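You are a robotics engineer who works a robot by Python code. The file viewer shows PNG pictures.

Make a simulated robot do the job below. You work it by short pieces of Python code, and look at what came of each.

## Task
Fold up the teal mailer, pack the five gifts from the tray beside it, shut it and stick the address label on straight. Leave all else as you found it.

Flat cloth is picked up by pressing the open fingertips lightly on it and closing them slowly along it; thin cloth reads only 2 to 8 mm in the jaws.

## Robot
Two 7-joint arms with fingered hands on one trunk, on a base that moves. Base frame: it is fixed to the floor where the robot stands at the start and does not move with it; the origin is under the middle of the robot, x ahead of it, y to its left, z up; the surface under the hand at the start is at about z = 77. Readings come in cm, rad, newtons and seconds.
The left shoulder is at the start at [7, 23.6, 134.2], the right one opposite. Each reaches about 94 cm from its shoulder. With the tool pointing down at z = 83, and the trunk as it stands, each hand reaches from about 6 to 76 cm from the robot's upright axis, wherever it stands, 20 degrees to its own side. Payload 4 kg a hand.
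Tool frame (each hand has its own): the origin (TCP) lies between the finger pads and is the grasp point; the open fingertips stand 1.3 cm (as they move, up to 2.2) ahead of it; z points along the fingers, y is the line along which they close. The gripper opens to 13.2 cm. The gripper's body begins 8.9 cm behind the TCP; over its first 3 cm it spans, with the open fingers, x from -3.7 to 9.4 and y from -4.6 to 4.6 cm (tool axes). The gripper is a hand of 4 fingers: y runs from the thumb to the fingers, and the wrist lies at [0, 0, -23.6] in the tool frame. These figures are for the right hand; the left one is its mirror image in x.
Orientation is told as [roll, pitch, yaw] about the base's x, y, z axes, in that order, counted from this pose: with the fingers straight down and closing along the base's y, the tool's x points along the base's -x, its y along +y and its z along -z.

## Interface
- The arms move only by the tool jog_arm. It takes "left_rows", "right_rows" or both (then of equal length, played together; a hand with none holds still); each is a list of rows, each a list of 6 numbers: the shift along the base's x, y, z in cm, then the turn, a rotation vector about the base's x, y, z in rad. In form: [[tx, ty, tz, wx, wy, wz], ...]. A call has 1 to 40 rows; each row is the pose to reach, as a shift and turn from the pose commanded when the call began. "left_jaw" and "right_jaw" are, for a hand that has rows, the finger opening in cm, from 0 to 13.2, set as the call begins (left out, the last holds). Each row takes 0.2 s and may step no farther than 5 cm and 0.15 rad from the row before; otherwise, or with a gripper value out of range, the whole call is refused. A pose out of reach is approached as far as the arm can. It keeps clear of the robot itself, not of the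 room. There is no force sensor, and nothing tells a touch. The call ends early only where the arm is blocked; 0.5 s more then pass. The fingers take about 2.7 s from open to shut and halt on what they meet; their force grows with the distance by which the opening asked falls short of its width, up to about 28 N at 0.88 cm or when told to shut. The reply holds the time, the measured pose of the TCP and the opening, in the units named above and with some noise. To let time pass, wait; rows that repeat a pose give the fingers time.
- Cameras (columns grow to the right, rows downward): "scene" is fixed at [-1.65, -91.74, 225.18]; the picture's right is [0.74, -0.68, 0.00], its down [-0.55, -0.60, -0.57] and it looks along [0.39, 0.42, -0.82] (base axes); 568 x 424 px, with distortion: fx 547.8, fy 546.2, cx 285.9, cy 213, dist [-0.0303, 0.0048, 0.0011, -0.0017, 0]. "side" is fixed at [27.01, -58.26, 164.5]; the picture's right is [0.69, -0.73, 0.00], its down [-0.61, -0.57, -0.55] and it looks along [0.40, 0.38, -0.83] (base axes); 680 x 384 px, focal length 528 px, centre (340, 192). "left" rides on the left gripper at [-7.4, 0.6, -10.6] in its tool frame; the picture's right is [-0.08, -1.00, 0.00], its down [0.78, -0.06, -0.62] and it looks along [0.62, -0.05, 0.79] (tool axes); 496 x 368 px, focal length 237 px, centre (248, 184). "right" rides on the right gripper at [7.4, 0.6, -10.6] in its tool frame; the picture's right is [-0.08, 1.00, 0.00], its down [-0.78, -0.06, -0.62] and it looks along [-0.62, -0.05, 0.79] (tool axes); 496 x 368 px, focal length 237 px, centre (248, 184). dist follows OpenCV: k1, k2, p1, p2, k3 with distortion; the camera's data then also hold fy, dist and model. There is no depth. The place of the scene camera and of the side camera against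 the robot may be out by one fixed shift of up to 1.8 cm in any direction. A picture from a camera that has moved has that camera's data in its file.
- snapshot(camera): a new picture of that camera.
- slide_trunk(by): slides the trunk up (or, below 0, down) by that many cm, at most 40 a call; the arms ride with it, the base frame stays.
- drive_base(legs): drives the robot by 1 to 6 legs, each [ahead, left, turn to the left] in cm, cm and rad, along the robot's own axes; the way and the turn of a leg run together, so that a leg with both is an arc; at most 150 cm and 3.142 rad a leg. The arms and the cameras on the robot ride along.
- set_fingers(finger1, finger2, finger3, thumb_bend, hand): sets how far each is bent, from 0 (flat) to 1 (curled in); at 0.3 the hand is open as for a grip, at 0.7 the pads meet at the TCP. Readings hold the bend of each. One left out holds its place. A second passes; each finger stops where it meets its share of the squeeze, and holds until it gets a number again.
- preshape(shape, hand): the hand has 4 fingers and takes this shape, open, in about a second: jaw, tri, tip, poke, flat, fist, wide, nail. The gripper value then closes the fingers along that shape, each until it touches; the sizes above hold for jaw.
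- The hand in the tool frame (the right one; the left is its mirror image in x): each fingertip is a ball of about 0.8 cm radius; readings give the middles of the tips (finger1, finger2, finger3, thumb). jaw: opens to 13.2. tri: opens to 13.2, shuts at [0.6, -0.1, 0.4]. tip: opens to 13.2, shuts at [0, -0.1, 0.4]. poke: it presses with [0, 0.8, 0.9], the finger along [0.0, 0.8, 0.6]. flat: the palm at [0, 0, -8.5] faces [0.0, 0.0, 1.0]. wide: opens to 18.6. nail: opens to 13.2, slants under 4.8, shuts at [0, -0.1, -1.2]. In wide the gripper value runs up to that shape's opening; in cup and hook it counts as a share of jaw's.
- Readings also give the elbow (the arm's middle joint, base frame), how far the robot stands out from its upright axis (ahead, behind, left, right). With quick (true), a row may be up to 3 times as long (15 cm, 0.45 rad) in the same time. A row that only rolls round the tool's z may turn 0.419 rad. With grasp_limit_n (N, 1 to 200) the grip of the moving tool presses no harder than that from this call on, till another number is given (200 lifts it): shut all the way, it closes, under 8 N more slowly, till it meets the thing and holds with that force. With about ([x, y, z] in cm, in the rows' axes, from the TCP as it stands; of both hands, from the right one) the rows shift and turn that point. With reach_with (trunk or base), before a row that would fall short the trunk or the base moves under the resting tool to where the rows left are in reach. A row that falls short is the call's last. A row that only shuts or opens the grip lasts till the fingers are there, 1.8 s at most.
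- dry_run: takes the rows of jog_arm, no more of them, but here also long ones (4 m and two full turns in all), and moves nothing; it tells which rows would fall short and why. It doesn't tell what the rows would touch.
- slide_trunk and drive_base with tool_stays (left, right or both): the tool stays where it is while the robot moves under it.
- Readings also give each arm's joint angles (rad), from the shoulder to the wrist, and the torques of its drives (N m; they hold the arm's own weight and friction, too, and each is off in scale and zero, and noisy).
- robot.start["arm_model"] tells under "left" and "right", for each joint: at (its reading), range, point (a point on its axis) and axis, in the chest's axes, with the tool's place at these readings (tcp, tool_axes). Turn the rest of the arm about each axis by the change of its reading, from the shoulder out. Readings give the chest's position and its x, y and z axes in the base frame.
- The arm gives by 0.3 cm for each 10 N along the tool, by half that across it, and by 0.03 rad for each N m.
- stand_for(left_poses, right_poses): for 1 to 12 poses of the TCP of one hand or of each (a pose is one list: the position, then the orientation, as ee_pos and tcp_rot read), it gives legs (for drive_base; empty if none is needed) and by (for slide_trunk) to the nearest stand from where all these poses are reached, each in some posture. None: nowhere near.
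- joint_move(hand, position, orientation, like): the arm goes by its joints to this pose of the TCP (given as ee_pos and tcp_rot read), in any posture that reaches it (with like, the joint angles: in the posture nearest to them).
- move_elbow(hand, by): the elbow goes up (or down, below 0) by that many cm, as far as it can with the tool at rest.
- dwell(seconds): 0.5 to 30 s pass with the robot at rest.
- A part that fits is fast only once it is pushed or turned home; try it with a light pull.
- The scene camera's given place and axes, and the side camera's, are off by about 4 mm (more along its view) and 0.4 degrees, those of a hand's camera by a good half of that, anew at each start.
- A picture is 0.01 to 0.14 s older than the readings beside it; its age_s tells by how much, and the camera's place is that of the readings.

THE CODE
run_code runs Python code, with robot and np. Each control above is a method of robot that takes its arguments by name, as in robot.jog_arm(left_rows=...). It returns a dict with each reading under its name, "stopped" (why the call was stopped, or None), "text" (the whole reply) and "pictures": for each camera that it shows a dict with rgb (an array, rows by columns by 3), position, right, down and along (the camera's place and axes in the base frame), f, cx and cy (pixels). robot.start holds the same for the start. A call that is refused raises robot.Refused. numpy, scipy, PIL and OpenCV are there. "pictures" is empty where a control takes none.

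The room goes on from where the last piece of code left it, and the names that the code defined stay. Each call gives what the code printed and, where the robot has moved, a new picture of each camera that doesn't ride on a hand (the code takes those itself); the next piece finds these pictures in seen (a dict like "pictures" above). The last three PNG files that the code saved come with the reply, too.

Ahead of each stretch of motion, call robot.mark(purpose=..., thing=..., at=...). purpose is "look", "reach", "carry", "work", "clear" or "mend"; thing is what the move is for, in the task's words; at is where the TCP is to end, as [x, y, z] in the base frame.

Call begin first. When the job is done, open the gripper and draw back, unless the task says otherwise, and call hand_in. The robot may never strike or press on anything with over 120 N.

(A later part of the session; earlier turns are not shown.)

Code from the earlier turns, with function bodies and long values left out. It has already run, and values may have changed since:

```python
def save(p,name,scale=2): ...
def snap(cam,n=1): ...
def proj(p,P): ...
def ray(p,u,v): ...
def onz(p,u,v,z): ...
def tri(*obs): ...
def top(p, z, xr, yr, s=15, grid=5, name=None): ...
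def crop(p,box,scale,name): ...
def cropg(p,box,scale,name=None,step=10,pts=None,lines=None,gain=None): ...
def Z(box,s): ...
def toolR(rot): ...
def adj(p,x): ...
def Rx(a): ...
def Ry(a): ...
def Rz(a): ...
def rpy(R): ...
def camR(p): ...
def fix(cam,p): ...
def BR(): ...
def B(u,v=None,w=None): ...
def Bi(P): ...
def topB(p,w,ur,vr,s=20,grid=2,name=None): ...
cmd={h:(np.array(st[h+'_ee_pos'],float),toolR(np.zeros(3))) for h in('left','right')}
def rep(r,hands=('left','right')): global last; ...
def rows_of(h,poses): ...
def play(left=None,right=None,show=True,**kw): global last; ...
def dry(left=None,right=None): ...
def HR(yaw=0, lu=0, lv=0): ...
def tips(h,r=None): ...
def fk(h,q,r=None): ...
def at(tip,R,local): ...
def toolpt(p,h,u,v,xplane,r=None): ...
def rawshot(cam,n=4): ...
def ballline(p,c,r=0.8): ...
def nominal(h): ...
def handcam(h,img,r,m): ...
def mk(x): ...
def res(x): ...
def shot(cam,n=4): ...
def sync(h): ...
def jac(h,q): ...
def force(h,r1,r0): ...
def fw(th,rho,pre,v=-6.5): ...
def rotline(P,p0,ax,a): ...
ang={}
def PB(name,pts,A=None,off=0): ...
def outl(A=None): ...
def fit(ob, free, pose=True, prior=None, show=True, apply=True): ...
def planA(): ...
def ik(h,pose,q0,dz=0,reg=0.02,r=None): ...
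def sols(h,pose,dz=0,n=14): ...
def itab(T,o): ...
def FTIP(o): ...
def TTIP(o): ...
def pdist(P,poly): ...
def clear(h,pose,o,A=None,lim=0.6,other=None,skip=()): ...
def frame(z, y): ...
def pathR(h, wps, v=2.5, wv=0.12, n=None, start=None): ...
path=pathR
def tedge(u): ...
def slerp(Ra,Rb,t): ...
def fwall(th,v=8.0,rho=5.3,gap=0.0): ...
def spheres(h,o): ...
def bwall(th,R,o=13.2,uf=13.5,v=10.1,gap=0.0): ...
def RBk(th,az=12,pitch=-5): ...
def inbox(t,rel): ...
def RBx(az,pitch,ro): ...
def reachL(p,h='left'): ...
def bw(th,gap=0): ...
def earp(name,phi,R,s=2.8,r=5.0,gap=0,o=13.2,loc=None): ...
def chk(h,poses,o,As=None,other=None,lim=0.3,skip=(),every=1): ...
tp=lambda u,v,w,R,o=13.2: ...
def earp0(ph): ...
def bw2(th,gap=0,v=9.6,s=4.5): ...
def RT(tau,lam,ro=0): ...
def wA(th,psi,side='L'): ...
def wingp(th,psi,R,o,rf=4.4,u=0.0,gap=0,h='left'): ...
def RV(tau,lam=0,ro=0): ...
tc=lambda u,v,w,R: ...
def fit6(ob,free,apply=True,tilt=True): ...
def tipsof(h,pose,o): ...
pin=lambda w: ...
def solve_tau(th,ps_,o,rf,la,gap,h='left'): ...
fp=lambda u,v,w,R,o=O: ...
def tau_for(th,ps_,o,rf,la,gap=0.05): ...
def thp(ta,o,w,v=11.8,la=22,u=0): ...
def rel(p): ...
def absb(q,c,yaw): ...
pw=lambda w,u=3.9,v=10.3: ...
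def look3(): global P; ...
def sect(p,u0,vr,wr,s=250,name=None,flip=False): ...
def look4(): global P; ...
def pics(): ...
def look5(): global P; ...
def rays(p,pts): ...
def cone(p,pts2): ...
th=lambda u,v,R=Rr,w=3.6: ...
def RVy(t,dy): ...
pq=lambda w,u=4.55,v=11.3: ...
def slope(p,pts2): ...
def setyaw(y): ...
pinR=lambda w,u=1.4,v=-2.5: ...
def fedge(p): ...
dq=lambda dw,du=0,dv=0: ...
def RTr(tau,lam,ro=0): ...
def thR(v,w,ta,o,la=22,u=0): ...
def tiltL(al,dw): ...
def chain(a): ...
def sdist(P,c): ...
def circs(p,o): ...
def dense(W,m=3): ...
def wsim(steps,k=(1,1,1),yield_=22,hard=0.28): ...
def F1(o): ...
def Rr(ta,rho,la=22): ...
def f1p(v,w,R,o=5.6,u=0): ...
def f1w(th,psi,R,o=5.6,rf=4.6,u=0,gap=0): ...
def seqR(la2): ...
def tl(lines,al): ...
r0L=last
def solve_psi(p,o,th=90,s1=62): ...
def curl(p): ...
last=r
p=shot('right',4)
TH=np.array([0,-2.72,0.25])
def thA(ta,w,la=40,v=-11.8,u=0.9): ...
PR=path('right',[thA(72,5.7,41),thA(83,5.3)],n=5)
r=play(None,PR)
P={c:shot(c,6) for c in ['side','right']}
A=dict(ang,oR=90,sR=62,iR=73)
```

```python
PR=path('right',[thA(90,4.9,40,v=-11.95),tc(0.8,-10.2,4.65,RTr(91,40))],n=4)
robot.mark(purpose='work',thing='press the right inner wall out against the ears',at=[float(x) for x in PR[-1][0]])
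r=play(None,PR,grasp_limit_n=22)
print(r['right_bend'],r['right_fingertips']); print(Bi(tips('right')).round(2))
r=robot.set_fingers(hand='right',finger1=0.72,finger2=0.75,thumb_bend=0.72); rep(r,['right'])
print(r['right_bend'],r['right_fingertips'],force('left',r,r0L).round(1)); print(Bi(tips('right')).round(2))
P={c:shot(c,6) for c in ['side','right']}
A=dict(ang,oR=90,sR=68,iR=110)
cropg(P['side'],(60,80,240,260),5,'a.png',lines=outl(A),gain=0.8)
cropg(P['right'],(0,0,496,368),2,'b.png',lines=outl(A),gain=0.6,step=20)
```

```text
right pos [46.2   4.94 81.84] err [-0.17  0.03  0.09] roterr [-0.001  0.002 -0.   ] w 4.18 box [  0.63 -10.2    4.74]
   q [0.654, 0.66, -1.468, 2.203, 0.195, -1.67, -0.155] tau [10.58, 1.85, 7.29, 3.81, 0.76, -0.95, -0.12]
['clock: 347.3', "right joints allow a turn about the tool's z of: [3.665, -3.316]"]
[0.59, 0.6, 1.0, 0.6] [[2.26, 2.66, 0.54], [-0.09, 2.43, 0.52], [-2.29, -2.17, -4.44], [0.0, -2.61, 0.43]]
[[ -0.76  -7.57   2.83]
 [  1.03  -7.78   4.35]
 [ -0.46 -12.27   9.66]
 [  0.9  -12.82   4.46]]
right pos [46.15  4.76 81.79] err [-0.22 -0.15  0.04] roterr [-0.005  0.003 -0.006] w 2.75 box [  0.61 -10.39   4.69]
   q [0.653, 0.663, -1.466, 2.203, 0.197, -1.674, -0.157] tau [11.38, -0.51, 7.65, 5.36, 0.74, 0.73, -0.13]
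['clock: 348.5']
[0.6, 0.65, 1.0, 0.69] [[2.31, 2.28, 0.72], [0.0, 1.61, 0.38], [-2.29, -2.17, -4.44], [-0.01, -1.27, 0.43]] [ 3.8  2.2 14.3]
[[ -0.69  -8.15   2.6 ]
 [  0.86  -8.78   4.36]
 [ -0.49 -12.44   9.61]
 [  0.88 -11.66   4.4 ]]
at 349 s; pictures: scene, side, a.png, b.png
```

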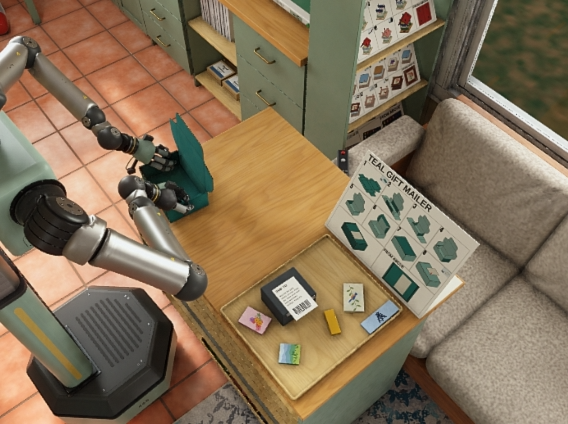

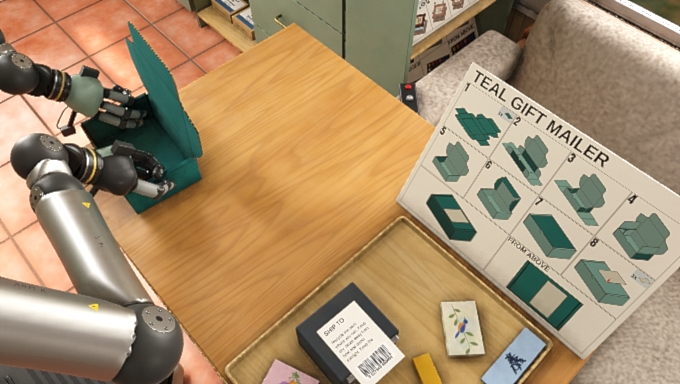

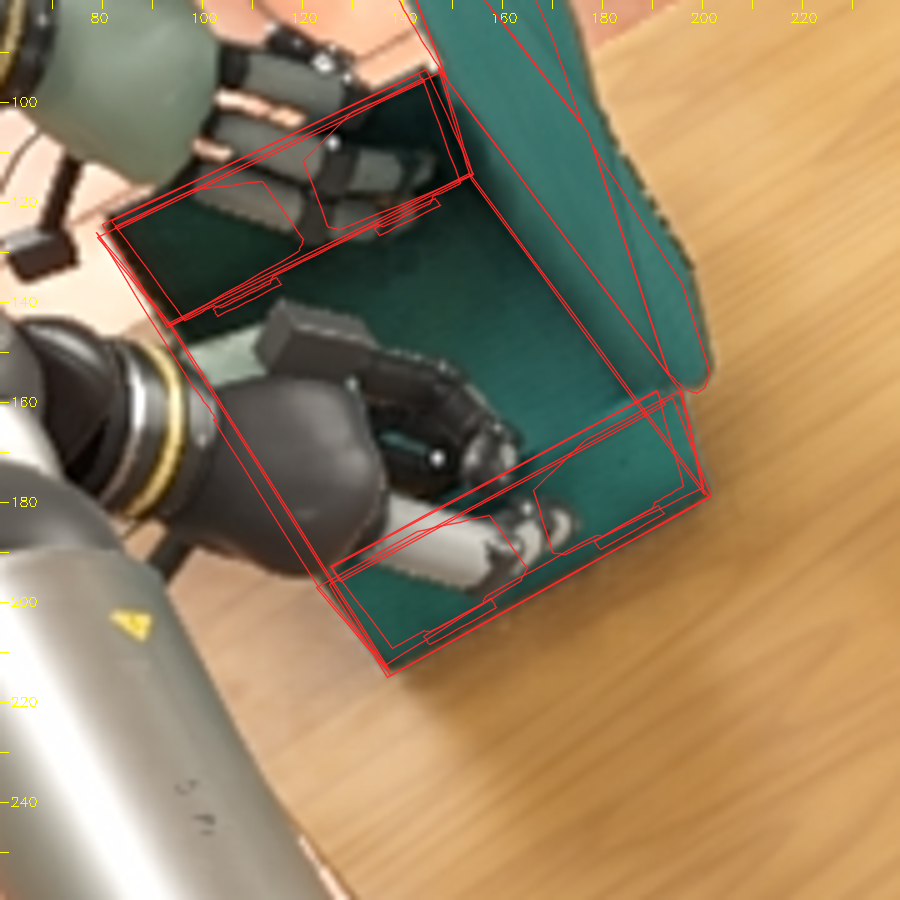

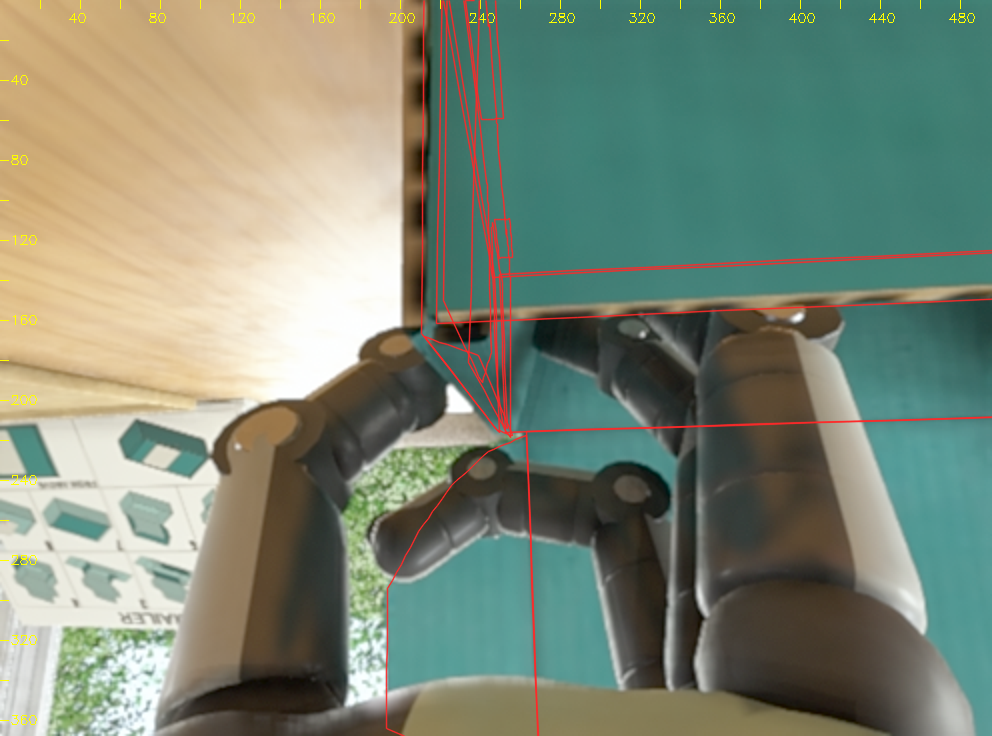

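```python
r=robot.set_fingers(hand='right',finger1=0.75,finger2=0.75); rep(r,['right'])
print(r['right_bend'],r['right_fingertips'],force('left',r,r0L).round(1)); print(Bi(tips('right')).round(2))
P={c:shot(c,6) for c in ['side','right','left']}
cropg(P['right'],(170,130,330,260),6,'a.png',gain=0.5,step=10)
cropg(P['left'],(0,0,496,368),2,'b.png',gain=0.5,step=20)
```

```text
right pos [46.17  4.78 81.77] err [-0.2  -0.13  0.02] roterr [ 0.001  0.002 -0.006] w 2.64 box [  0.62 -10.36   4.67]
   q [0.649, 0.665, -1.464, 2.203, 0.199, -1.669, -0.157] tau [11.4, -0.93, 7.46, 5.37, 0.63, 0.68, -0.25]
['clock: 349.6']
[0.61, 0.65, 1.0, 0.68] [[2.31, 2.17, 0.69], [-0.08, 1.68, 0.35], [-2.29, -2.17, -4.44], [-0.03, -1.21, 0.38]] [ 4.1  1.6 14. ]
[[ -0.69  -8.22   2.62]
 [  0.92  -8.69   4.42]
 [ -0.48 -12.44   9.58]
 [  0.88 -11.58   4.42]]
at 350 s; pictures: scene, side, a.png, b.png
```

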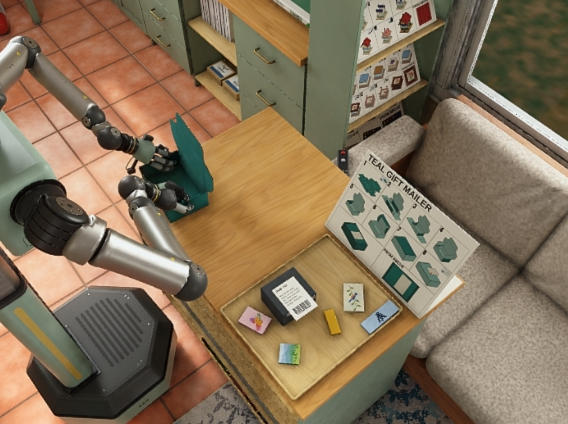

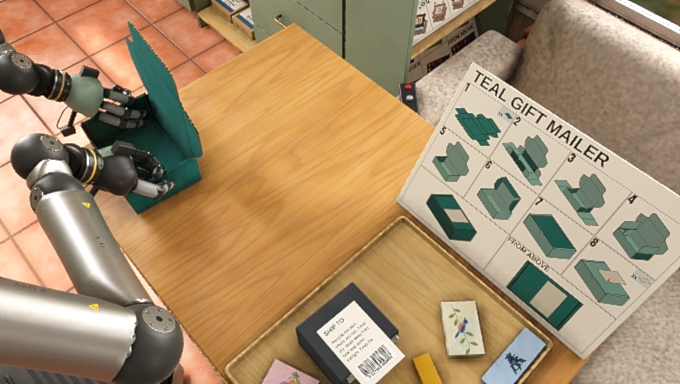

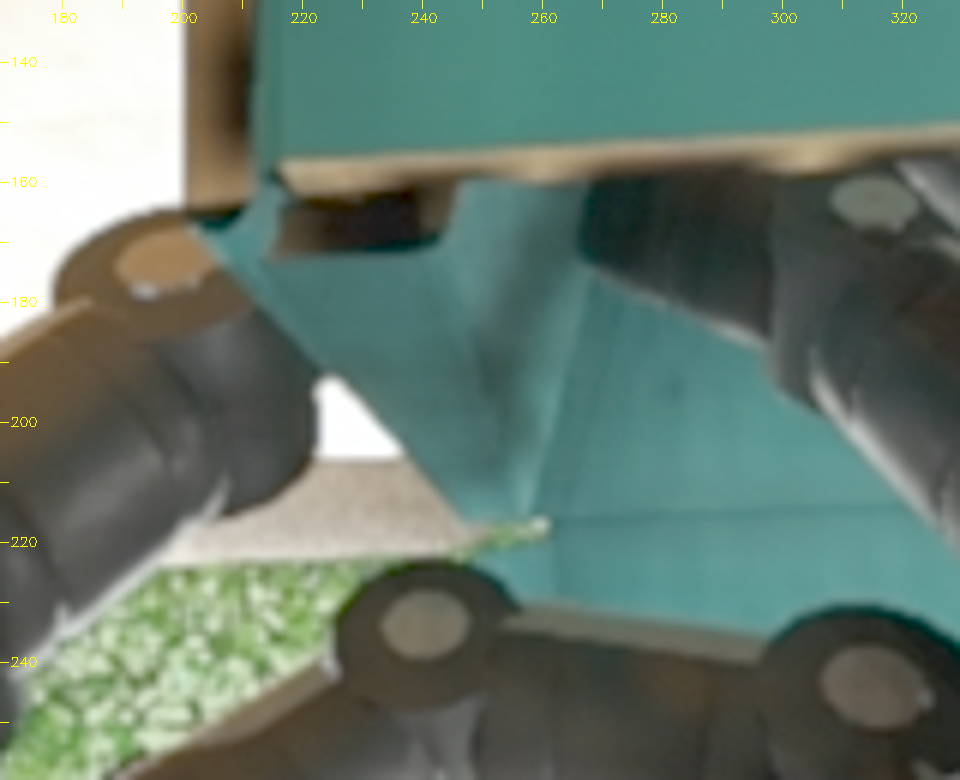

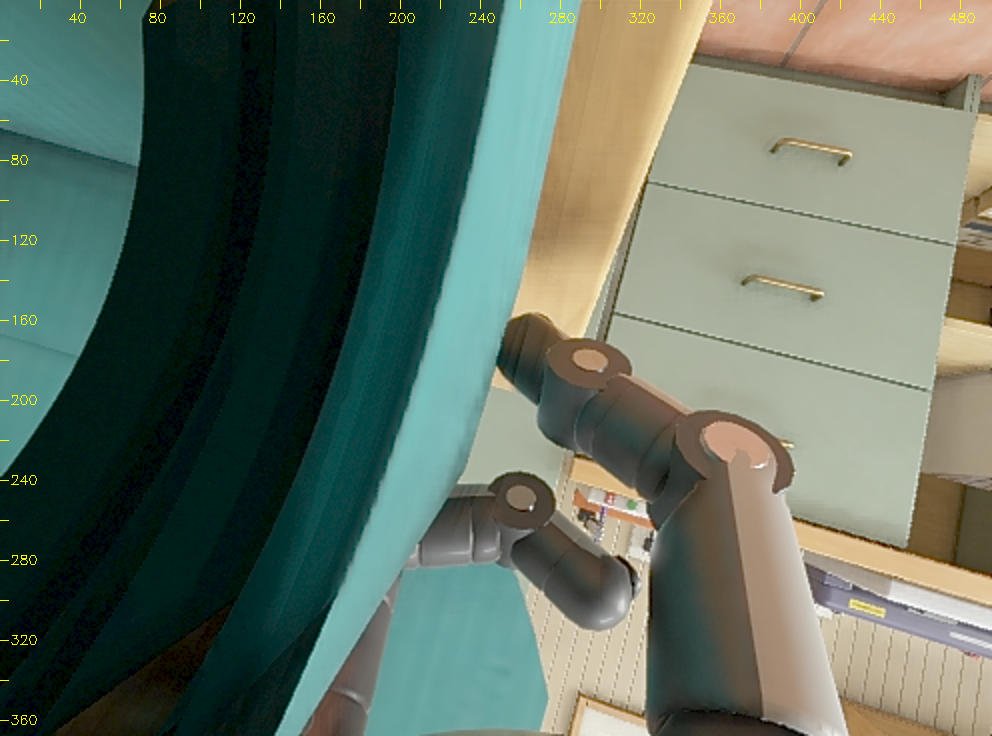

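```python
pR0=cmd['right']; rR1=last
def rollR(de,dv=0,dw=0,du=0):
    e=B([0,-10.75,4.42]); Q=BR()@Rx(de)@BR().T
    return (e+Q@(pR0[0]-e)+BR()@np.array([du,dv,dw]),Q@pR0[1])
print((BR().T@rollR(10)[1])[:,2].round(2),(BR().T@pR0[1])[:,2].round(2))
PR=[rollR(10*s,-0.7*s) for s in (0.15,0.35,0.55,0.75,0.9,1,1,1)]
robot.mark(purpose='work',thing='press the right inner wall out against the ears',at=[float(x) for x in PR[-1][0]])
r=play(None,PR,grasp_limit_n=28)
print(r['right_bend'],r['right_fingertips'],force('left',r,r0L).round(1)); print(Bi(tips('right')).round(2), Bi(r['left_ee_pos']))
P={c:shot(c,6) for c in ['side','right']}
cropg(P['right'],(170,130,330,260),6,'a.png',gain=0.5,step=10)
cropg(P['side'],(60,80,240,260),5,'b.png',lines=outl(A),gain=0.8)
```

```text
[ 0.64  0.12 -0.76] [ 0.64 -0.01 -0.77]
right pos [46.17  4.1  81.85] err [-0.07 -0.07  0.01] roterr [-0.007  0.004 -0.006] w 1.97 box [  0.74 -11.03   4.75]
   q [0.581, 0.773, -1.421, 2.258, 0.258, -1.477, -0.129] tau [12.29, 1.02, 7.9, 6.07, 0.93, 0.69, 0.02]
['clock: 351.3', "right joints allow a turn about the tool's z of: [3.84, -3.84]"]
[0.63, 0.64, 1.0, 0.7] [[2.26, 1.85, 0.76], [0.07, 1.85, 0.49], [-2.29, -2.17, -4.44], [-0.04, -0.52, 0.3]] [ 3.7  2.  14.2]
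[[ -0.49  -8.89   3.02]
 [  1.02  -9.14   4.61]
 [ -0.36 -13.9    9.25]
 [  0.96 -11.52   4.47]] [ 4.584 10.889  3.09 ]
at 351 s; pictures: scene, side, a.png, b.png
```

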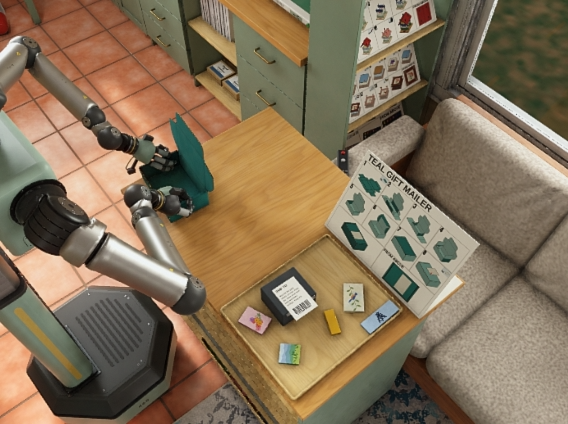

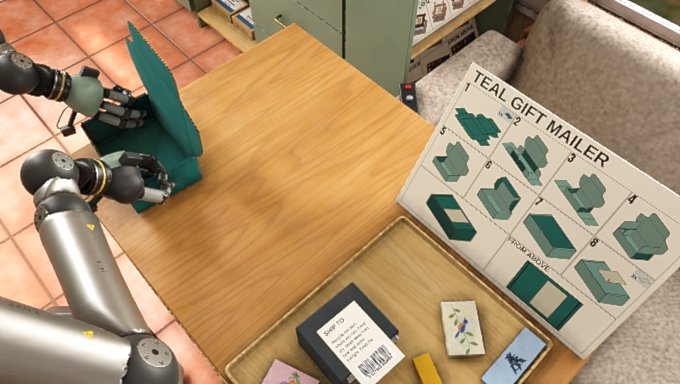

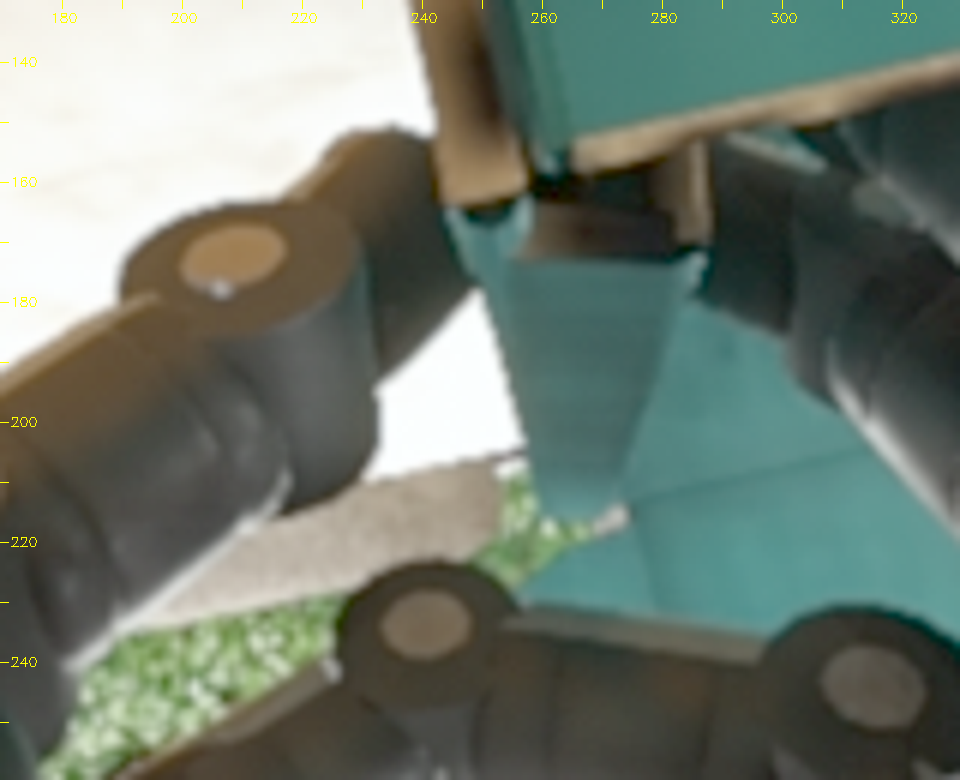

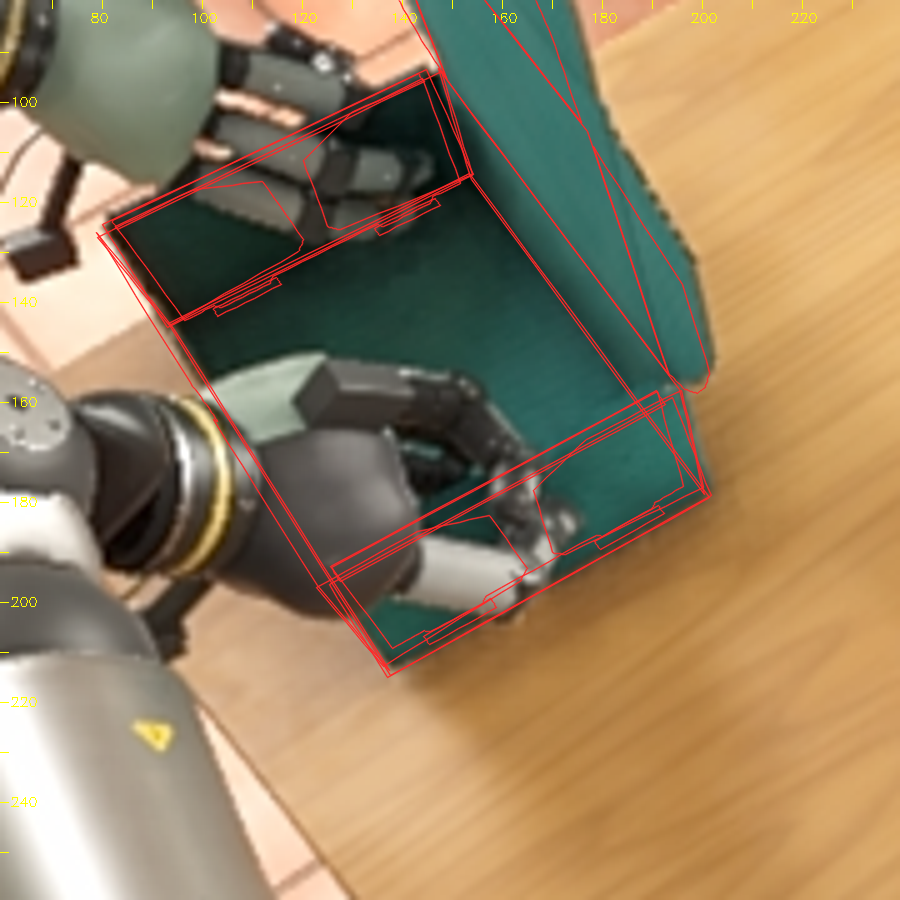

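```python
PR=[rollR(10+2*s,-0.7-0.5*s) for s in (0.3,0.6,0.85,1,1)]
r=play(None,PR)
print(r['right_bend'],r['right_fingertips'],force('left',r,r0L).round(1)); print(Bi(tips('right')).round(2), Bi(r['left_ee_pos']))
P={c:shot(c,6) for c in ['side','right']}
cropg(P['right'],(200,120,360,250),6,'a.png',gain=0.5,step=10)
cropg(P['side'],(60,80,240,260),5,'b.png',lines=outl(A),gain=0.8)
```

```text
right pos [46.09  3.82 81.8 ] err [-0.06  0.15 -0.06] roterr [ 0.003  0.005 -0.001] w 1.78 box [  0.71 -11.32   4.7 ]
   q [0.524, 0.805, -1.37, 2.276, 0.276, -1.417, -0.152] tau [10.92, 4.39, 7.56, 5.11, 1.04, -0.53, 0.03]
['clock: 352.5', "right joints allow a turn about the tool's z of: [4.014, -4.189]"]
[0.63, 0.63, 1.0, 0.7] [[2.26, 1.85, 0.76], [0.06, 1.97, 0.53], [-2.29, -2.17, -4.44], [0.02, -0.49, 0.25]] [ 4.4  0.5 13.9]
[[ -0.54  -9.11   3.07]
 [  1.01  -9.3    4.64]
 [ -0.36 -14.39   9.07]
 [  0.86 -11.76   4.4 ]] [ 4.549 10.852  3.09 ]
at 353 s; pictures: scene, side, a.png, b.png
```

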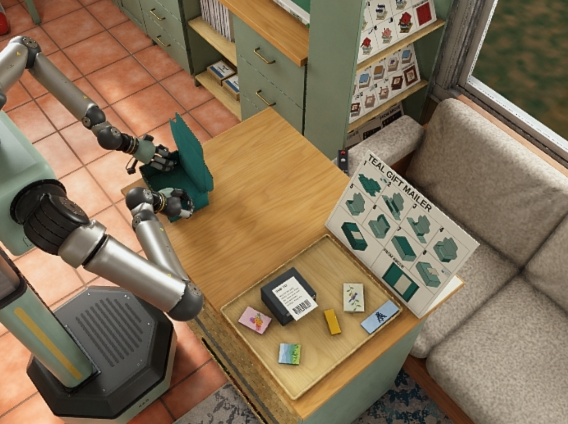

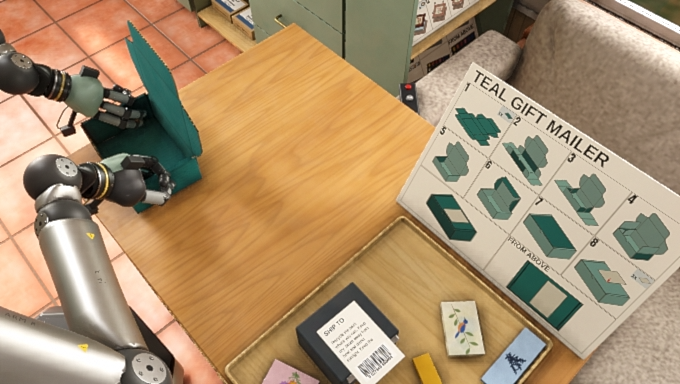

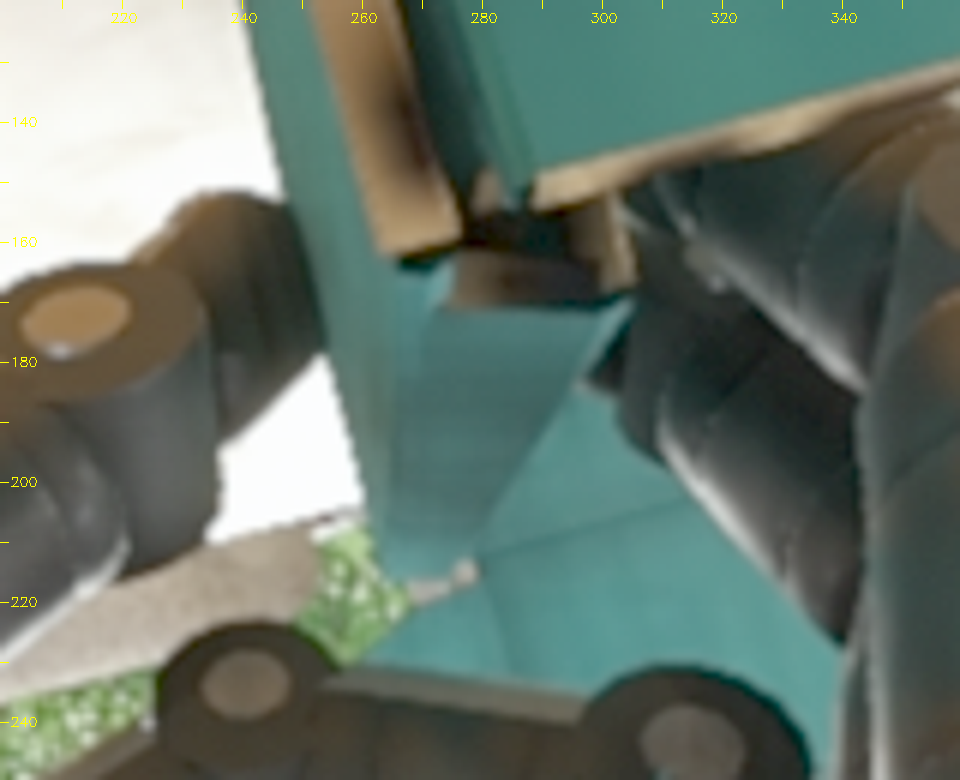

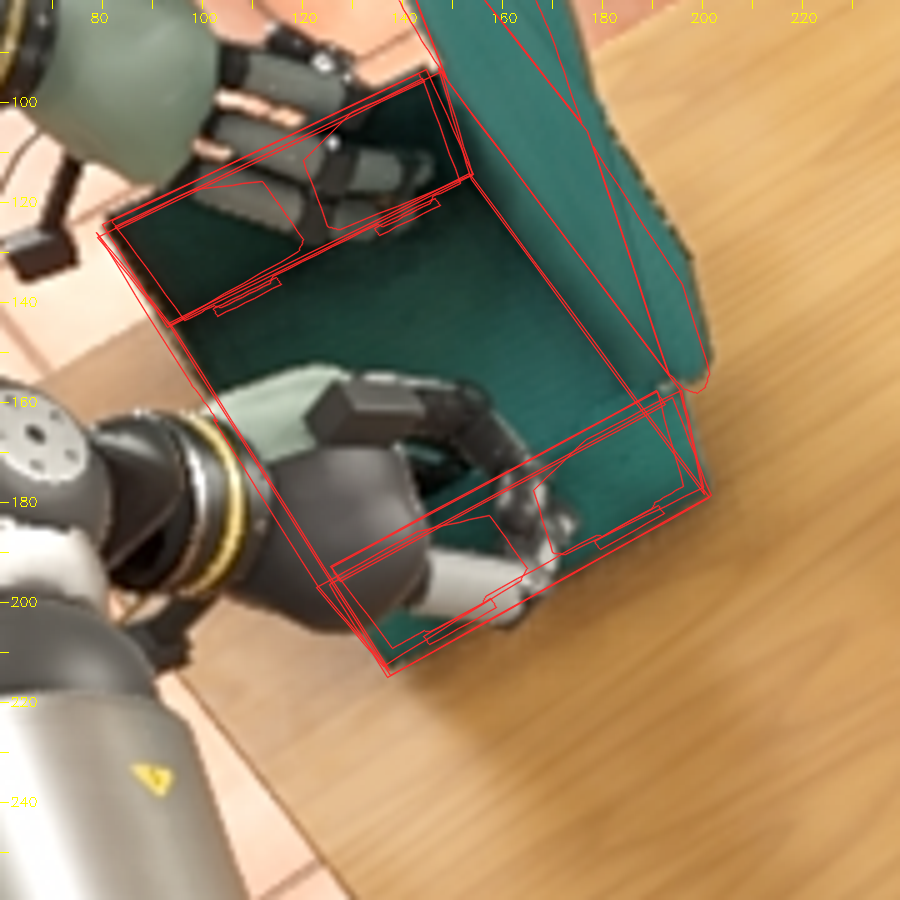

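```python
sect(P['right'],-6.65,(-11.6,-9.2),(5.7,7.3),400,'a.png')
print(Bi(P['right']['position']))
cropg(P['right'],(0,0,496,368),2,'b.png',gain=0.55,step=20)
```

```text
[-11.605 -11.421   8.179]
at 353 s; pictures: a.png, b.png
```

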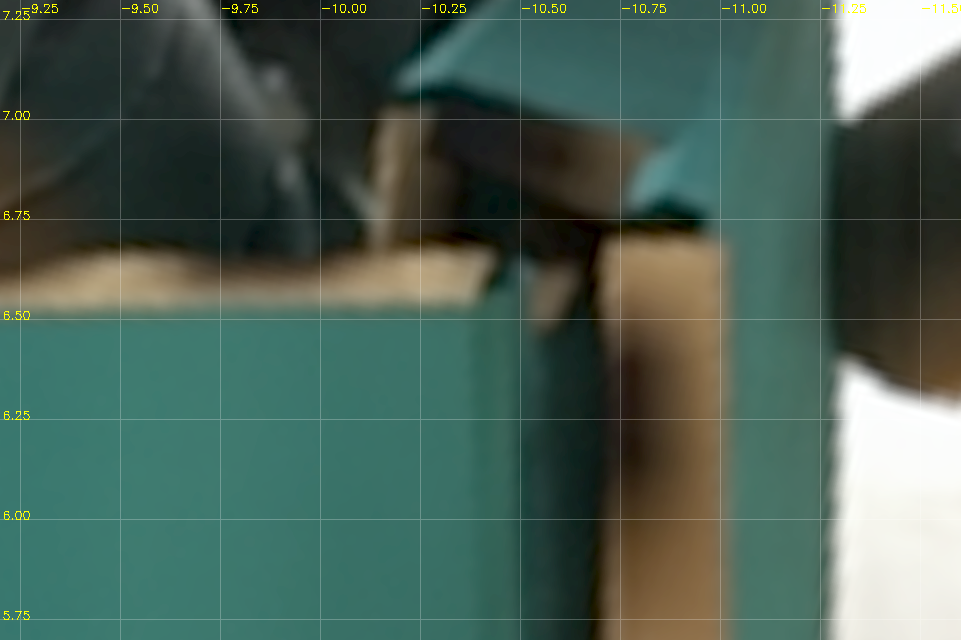

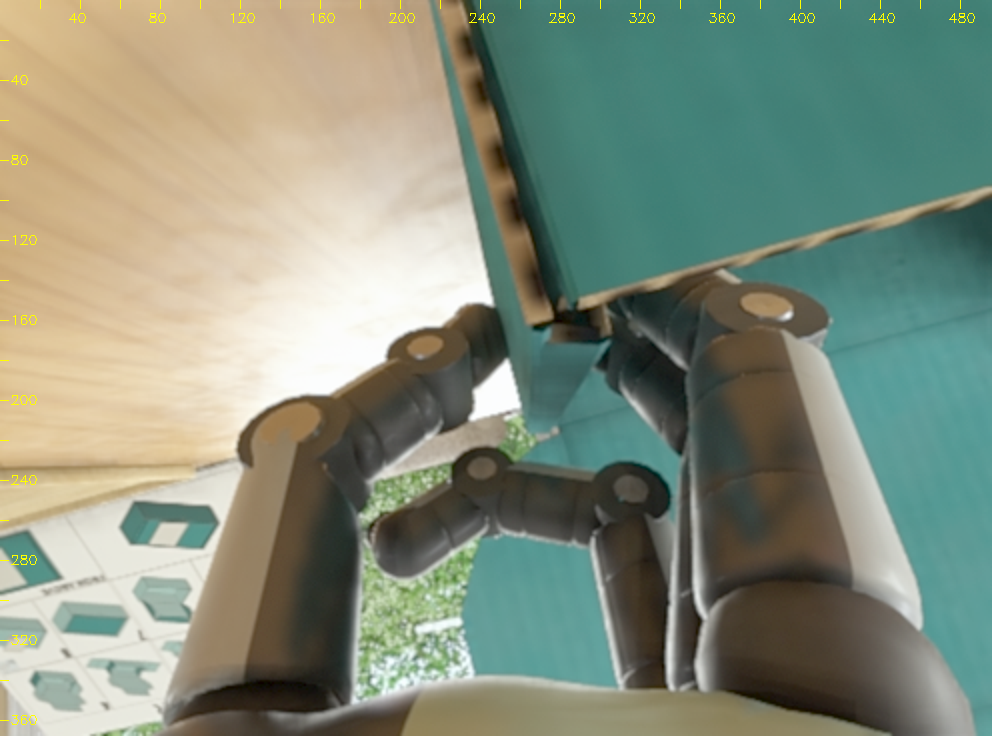

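```python
r=robot.set_fingers(hand='right',finger1=0.8,thumb_bend=0.76); rep(r,['right'])
print(r['right_bend'],r['right_fingertips'],force('left',r,r0L).round(1)); print(Bi(tips('right')).round(2))
p=shot('right',6); sect(p,-6.65,(-11.6,-9.2),(5.7,7.3),400,'a.png');
```

```text
right pos [46.2   3.9  81.83] err [ 0.05  0.23 -0.03] roterr [ 0.004  0.002 -0.002] w 1.8 box [  0.81 -11.22   4.73]
   q [0.536, 0.803, -1.382, 2.274, 0.276, -1.417, -0.143] tau [10.8, 6.22, 7.57, 4.5, 1.09, -1.43, -0.03]
['clock: 353.5']
[0.65, 0.64, 1.0, 0.69] [[2.27, 1.64, 0.57], [0.04, 1.9, 0.54], [-2.29, -2.17, -4.44], [-0.02, -0.71, -0.02]] [ 3.3 -0.9 14.9]
[[ -0.57  -9.24   3.19]
 [  1.13  -9.27   4.67]
 [ -0.29 -14.3    9.09]
 [  0.81 -11.93   4.62]]
at 354 s; pictures: scene, side, a.png
```

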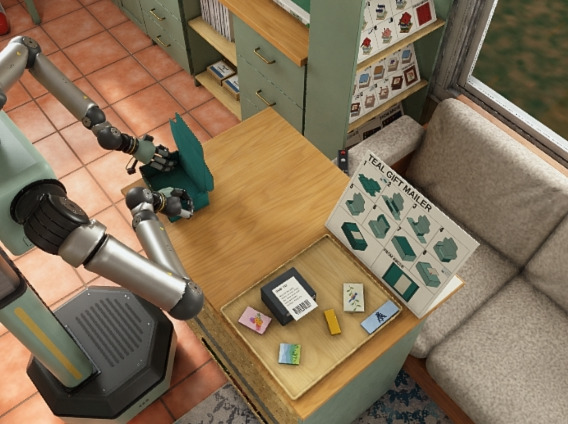

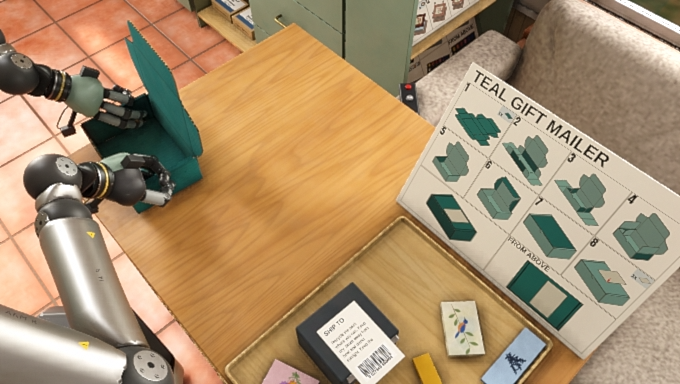

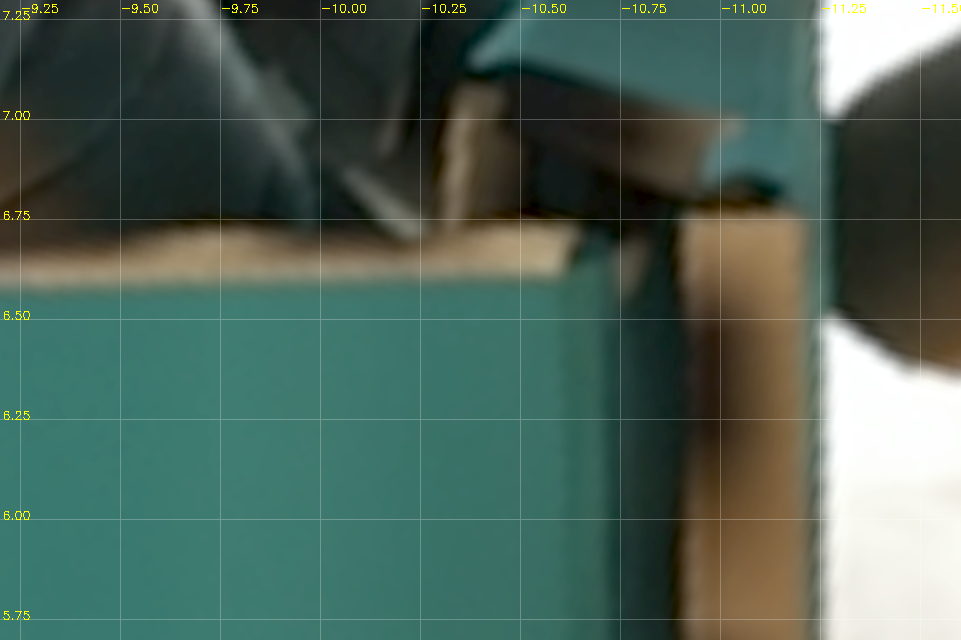

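```python
pR1=cmd['right']
def rock(de,dl,dv=0,dw=0,du=0):
    e=B([0.8,-10.8,3.8]); Q=BR()@Rx(de)@Ry(dl)@BR().T
    return (e+Q@(pR1[0]-e)+BR()@np.array([du,dv,dw]),Q@pR1[1])
T_=np.array(last['right_fingertips'])
for a in [(0,0),(10,5)]:
    p=rock(*a); print(Bi(p[0]+T_@p[1].T).round(2).tolist())
PR=[rock(10*s,5*s) for s in (0.2,0.45,0.7,0.9,1,1)]
r=play(None,PR)
print(r['right_bend'],r['right_fingertips'],force('left',r,r0L).round(1)); print(Bi(tips('right')).round(2))
p=shot('right',6); sect(p,-6.65,(-11.8,-9.4),(5.7,7.3),400,'a.png');
P['side']=shot('side',6); cropg(P['side'],(60,80,240,260),5,'b.png',lines=outl(A),gain=0.8);
```

```text
[[-0.57, -9.49, 3.21], [1.12, -9.51, 4.69], [-0.3, -14.52, 9.13], [0.8, -12.16, 4.65]]
[[-0.62, -9.43, 3.57], [1.19, -9.68, 4.87], [0.17, -15.4, 8.48], [0.88, -12.29, 4.4]]
right pos [46.31  3.8  81.78] err [0.1  0.3  0.05] roterr [-0.004 -0.004  0.005] w 1.48 box [  0.93 -11.3    4.68]
   q [-0.232, 0.335, -0.386, 2.292, -0.152, -1.253, -0.569] tau [4.8, 2.91, 5.89, 7.08, 1.25, -0.95, -0.02]
['clock: 355.1', "right joints allow a turn about the tool's z of: [1.571, -4.712]"]
[0.68, 0.65, 1.0, 0.67] [[2.34, 1.1, 0.37], [-0.01, 1.57, 0.51], [-2.29, -2.17, -4.44], [-0.08, -0.51, -0.43]] [ 2.8 -2.7 14.3]
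[[ -0.75  -9.67   3.53]
 [  1.25  -9.69   4.85]
 [  0.22 -15.08   8.54]
 [  0.74 -11.92   4.87]]
at 355 s; pictures: scene, side, a.png, b.png
```

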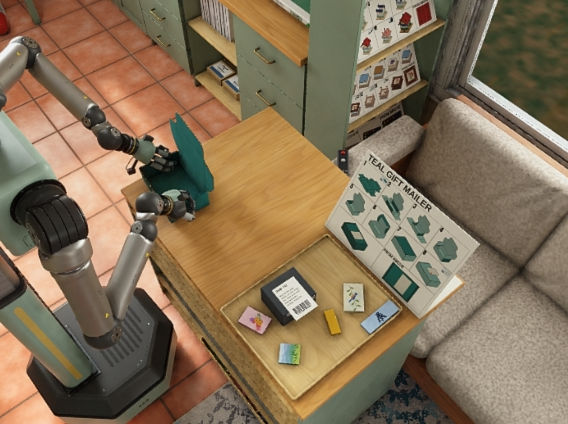

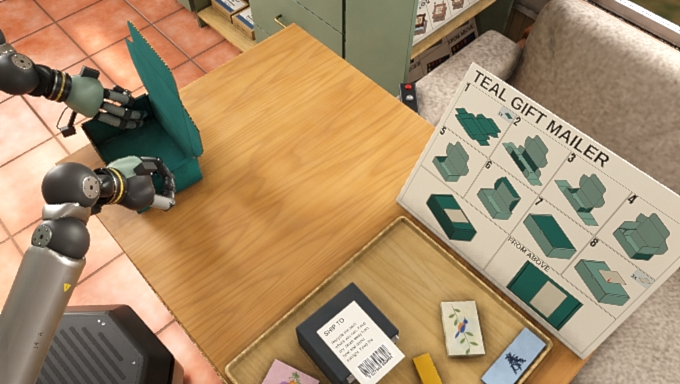

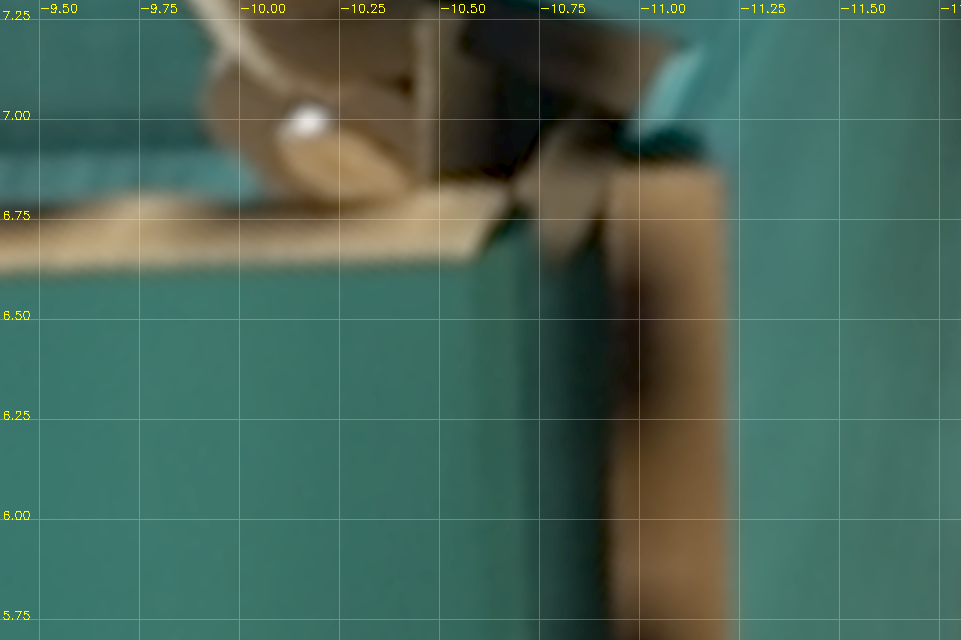

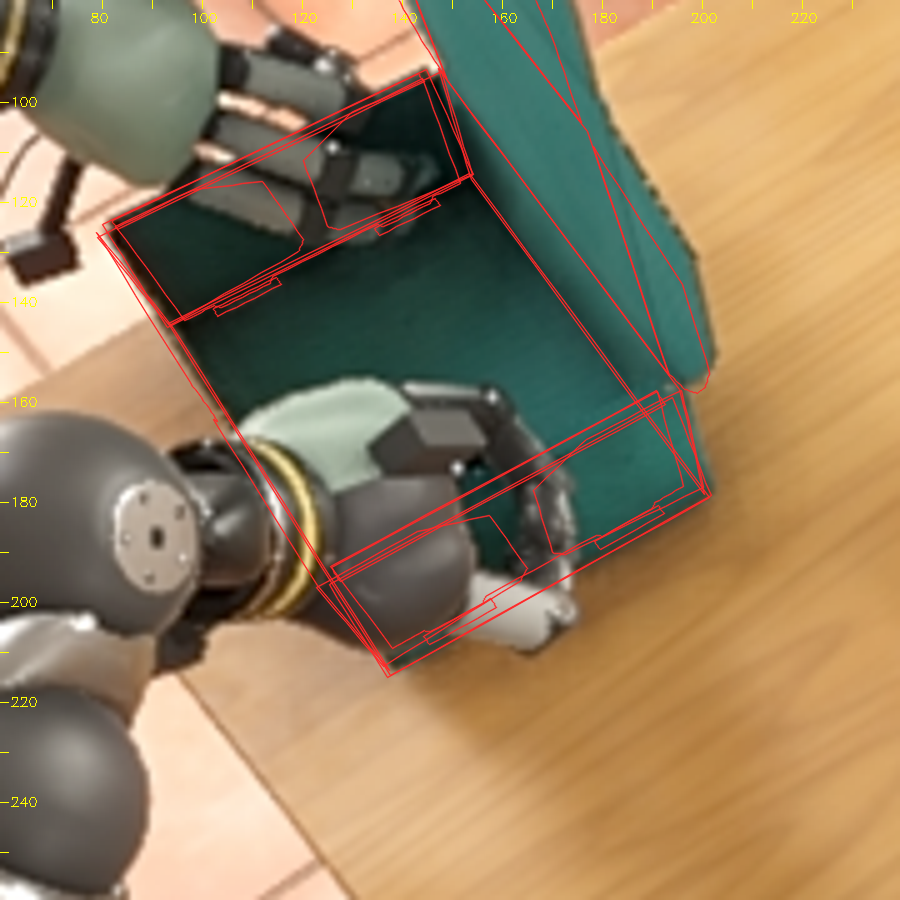

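```python
PC=np.array([0,0.42,0.2])
def pin2(ta,w,v=-10.95,u=0.95,la=40): return at(B([u,v,w]),RTr(ta,la),PC)
print(Bi(cmd['right'][0]+cmd['right'][1]@PC), Bi(np.array(last['right_ee_pos'])+cmd['right'][1]@PC))
PR=path('right',[pin2(84,4.35,-11.0,la=38),pin2(99,3.4,-10.88)],n=7)
dry(None,PR)
robot.mark(purpose='work',thing='press the right inner wall down so its tabs drop into the slots',at=[float(x) for x in PR[-1][0]])
r=play(None,PR)
print(r['right_bend'],r['right_fingertips'],force('left',r,r0L).round(1)); print(Bi(tips('right')).round(2))
p=shot('right',6); sect(p,-6.65,(-11.8,-9.4),(5.7,7.3),400,'a.png'); cropg(p,(0,0,496,368),2,'b.png',gain=0.55,step=20);
```

```text
[  1.006 -11.167   4.623] [  1.055 -10.854   4.677]
every row is in reach
right fingertips at the last pose, as now bent (base frame): [[44.9, 4.9, 78.7], [46.8, 5.3, 80.0], [44.9, 2.7, 85.8], [45.8, 3.4, 81.1]]
right pos [46.43  4.13 81.37] err [0.22 0.28 0.65] roterr [ 0.016 -0.005 -0.008] w 1.89 box [  0.99 -10.96   4.27]
   q [0.606, 0.614, -1.377, 2.162, 0.009, -1.765, -0.117] tau [3.29, 4.45, 1.45, 0.9, 0.0, -2.06, -0.38]
['clock: 357.0', "right joints allow a turn about the tool's z of: [3.491, -3.316]"]
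[0.68, 0.68, 1.0, 0.63] [[2.29, 1.31, 0.41], [0.02, 1.15, 0.36], [-2.29, -2.17, -4.44], [0.01, -1.0, -0.53]] [ 4.9 -4.4 12.7]
[[ -0.48  -9.9    2.31]
 [  1.22  -9.86   3.82]
 [ -0.13 -12.41   9.4 ]
 [  0.64 -11.89   4.81]]
at 357 s; pictures: scene, side, a.png, b.png
```

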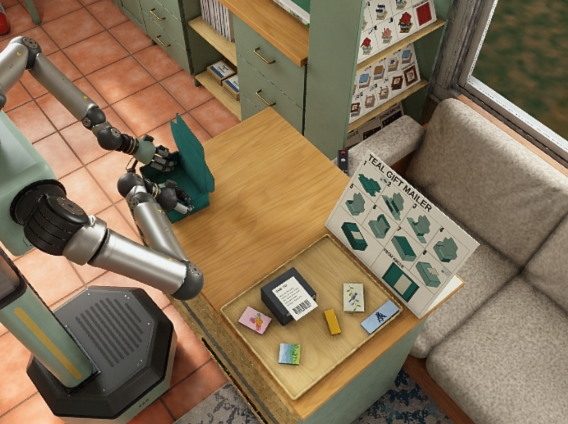

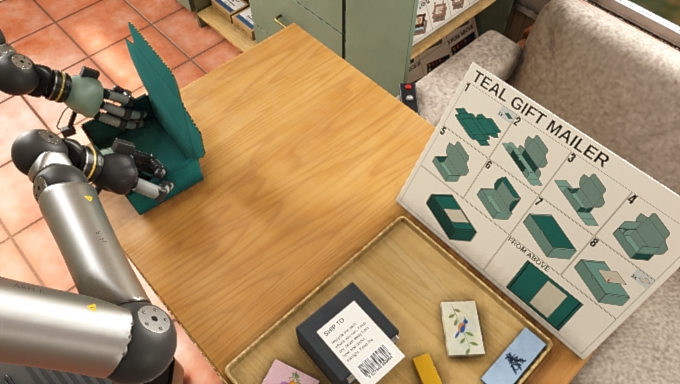

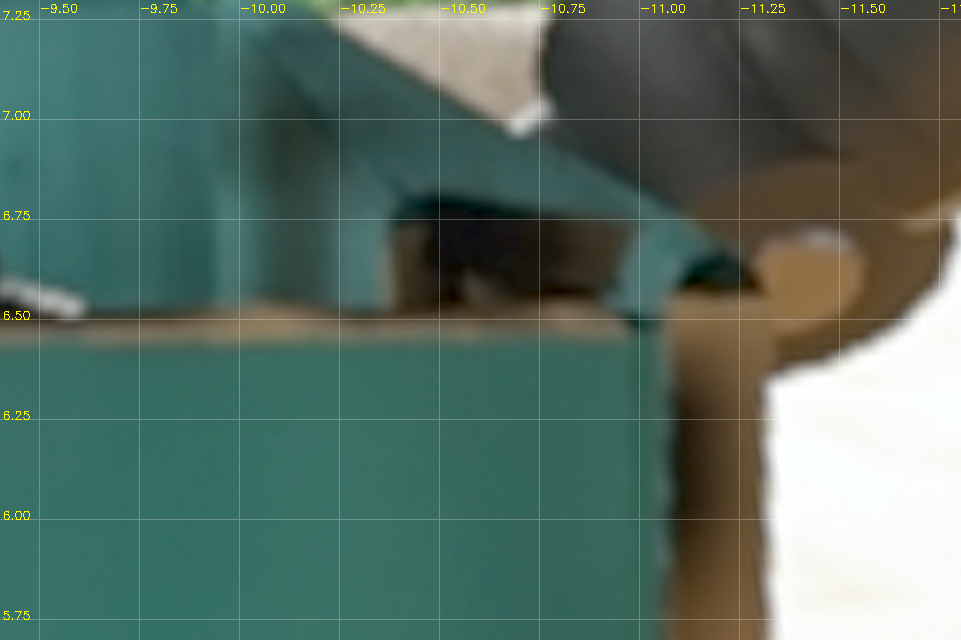

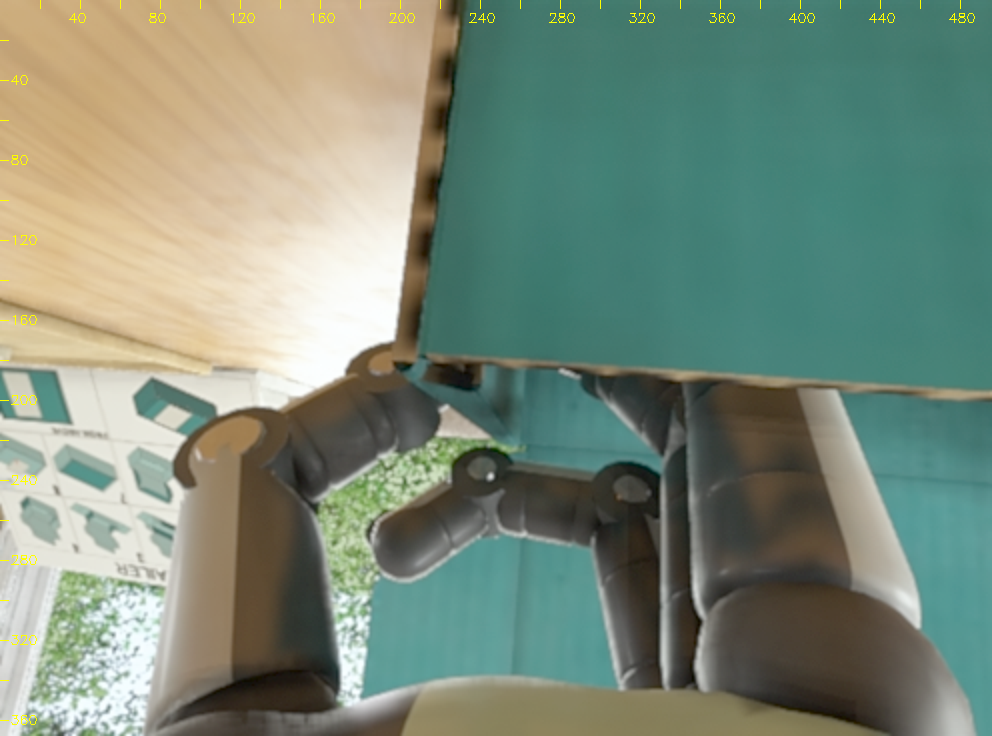

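```python
PR=[pin2(99,w,-10.8,u=0.8) for w in (2.9,2.4,2.2)]
r=play(None,PR)
print(r['right_bend'],r['right_fingertips']); print(Bi(tips('right')).round(2))
p=shot('right',6); sect(p,-6.65,(-11.8,-9.4),(5.7,7.3),400,'a.png'); cropg(p,(160,150,340,290),5,'b.png',gain=0.55,step=10);
```

```text
right pos [46.3   4.4  80.64] err [0.23 0.44 1.12] roterr [ 0.017 -0.005 -0.005] w 2.06 box [  0.82 -10.71   3.54]
   q [0.613, 0.611, -1.395, 2.145, -0.002, -1.749, -0.094] tau [-2.21, 6.65, -3.11, -2.28, -0.23, -1.98, -0.19]
['clock: 358.1', "right joints allow a turn about the tool's z of: [3.491, -3.491]"]
[0.69, 0.7, 1.0, 0.59] [[2.25, 1.2, 0.32], [0.01, 0.98, 0.27], [-2.29, -2.24, -4.6], [-0.02, -1.3, -0.78]]
[[ -0.69  -9.75   1.7 ]
 [  0.99  -9.77   3.19]
 [ -0.4  -12.23   8.8 ]
 [  0.32 -11.91   4.32]]
at 358 s; pictures: scene, side, a.png, b.png
```

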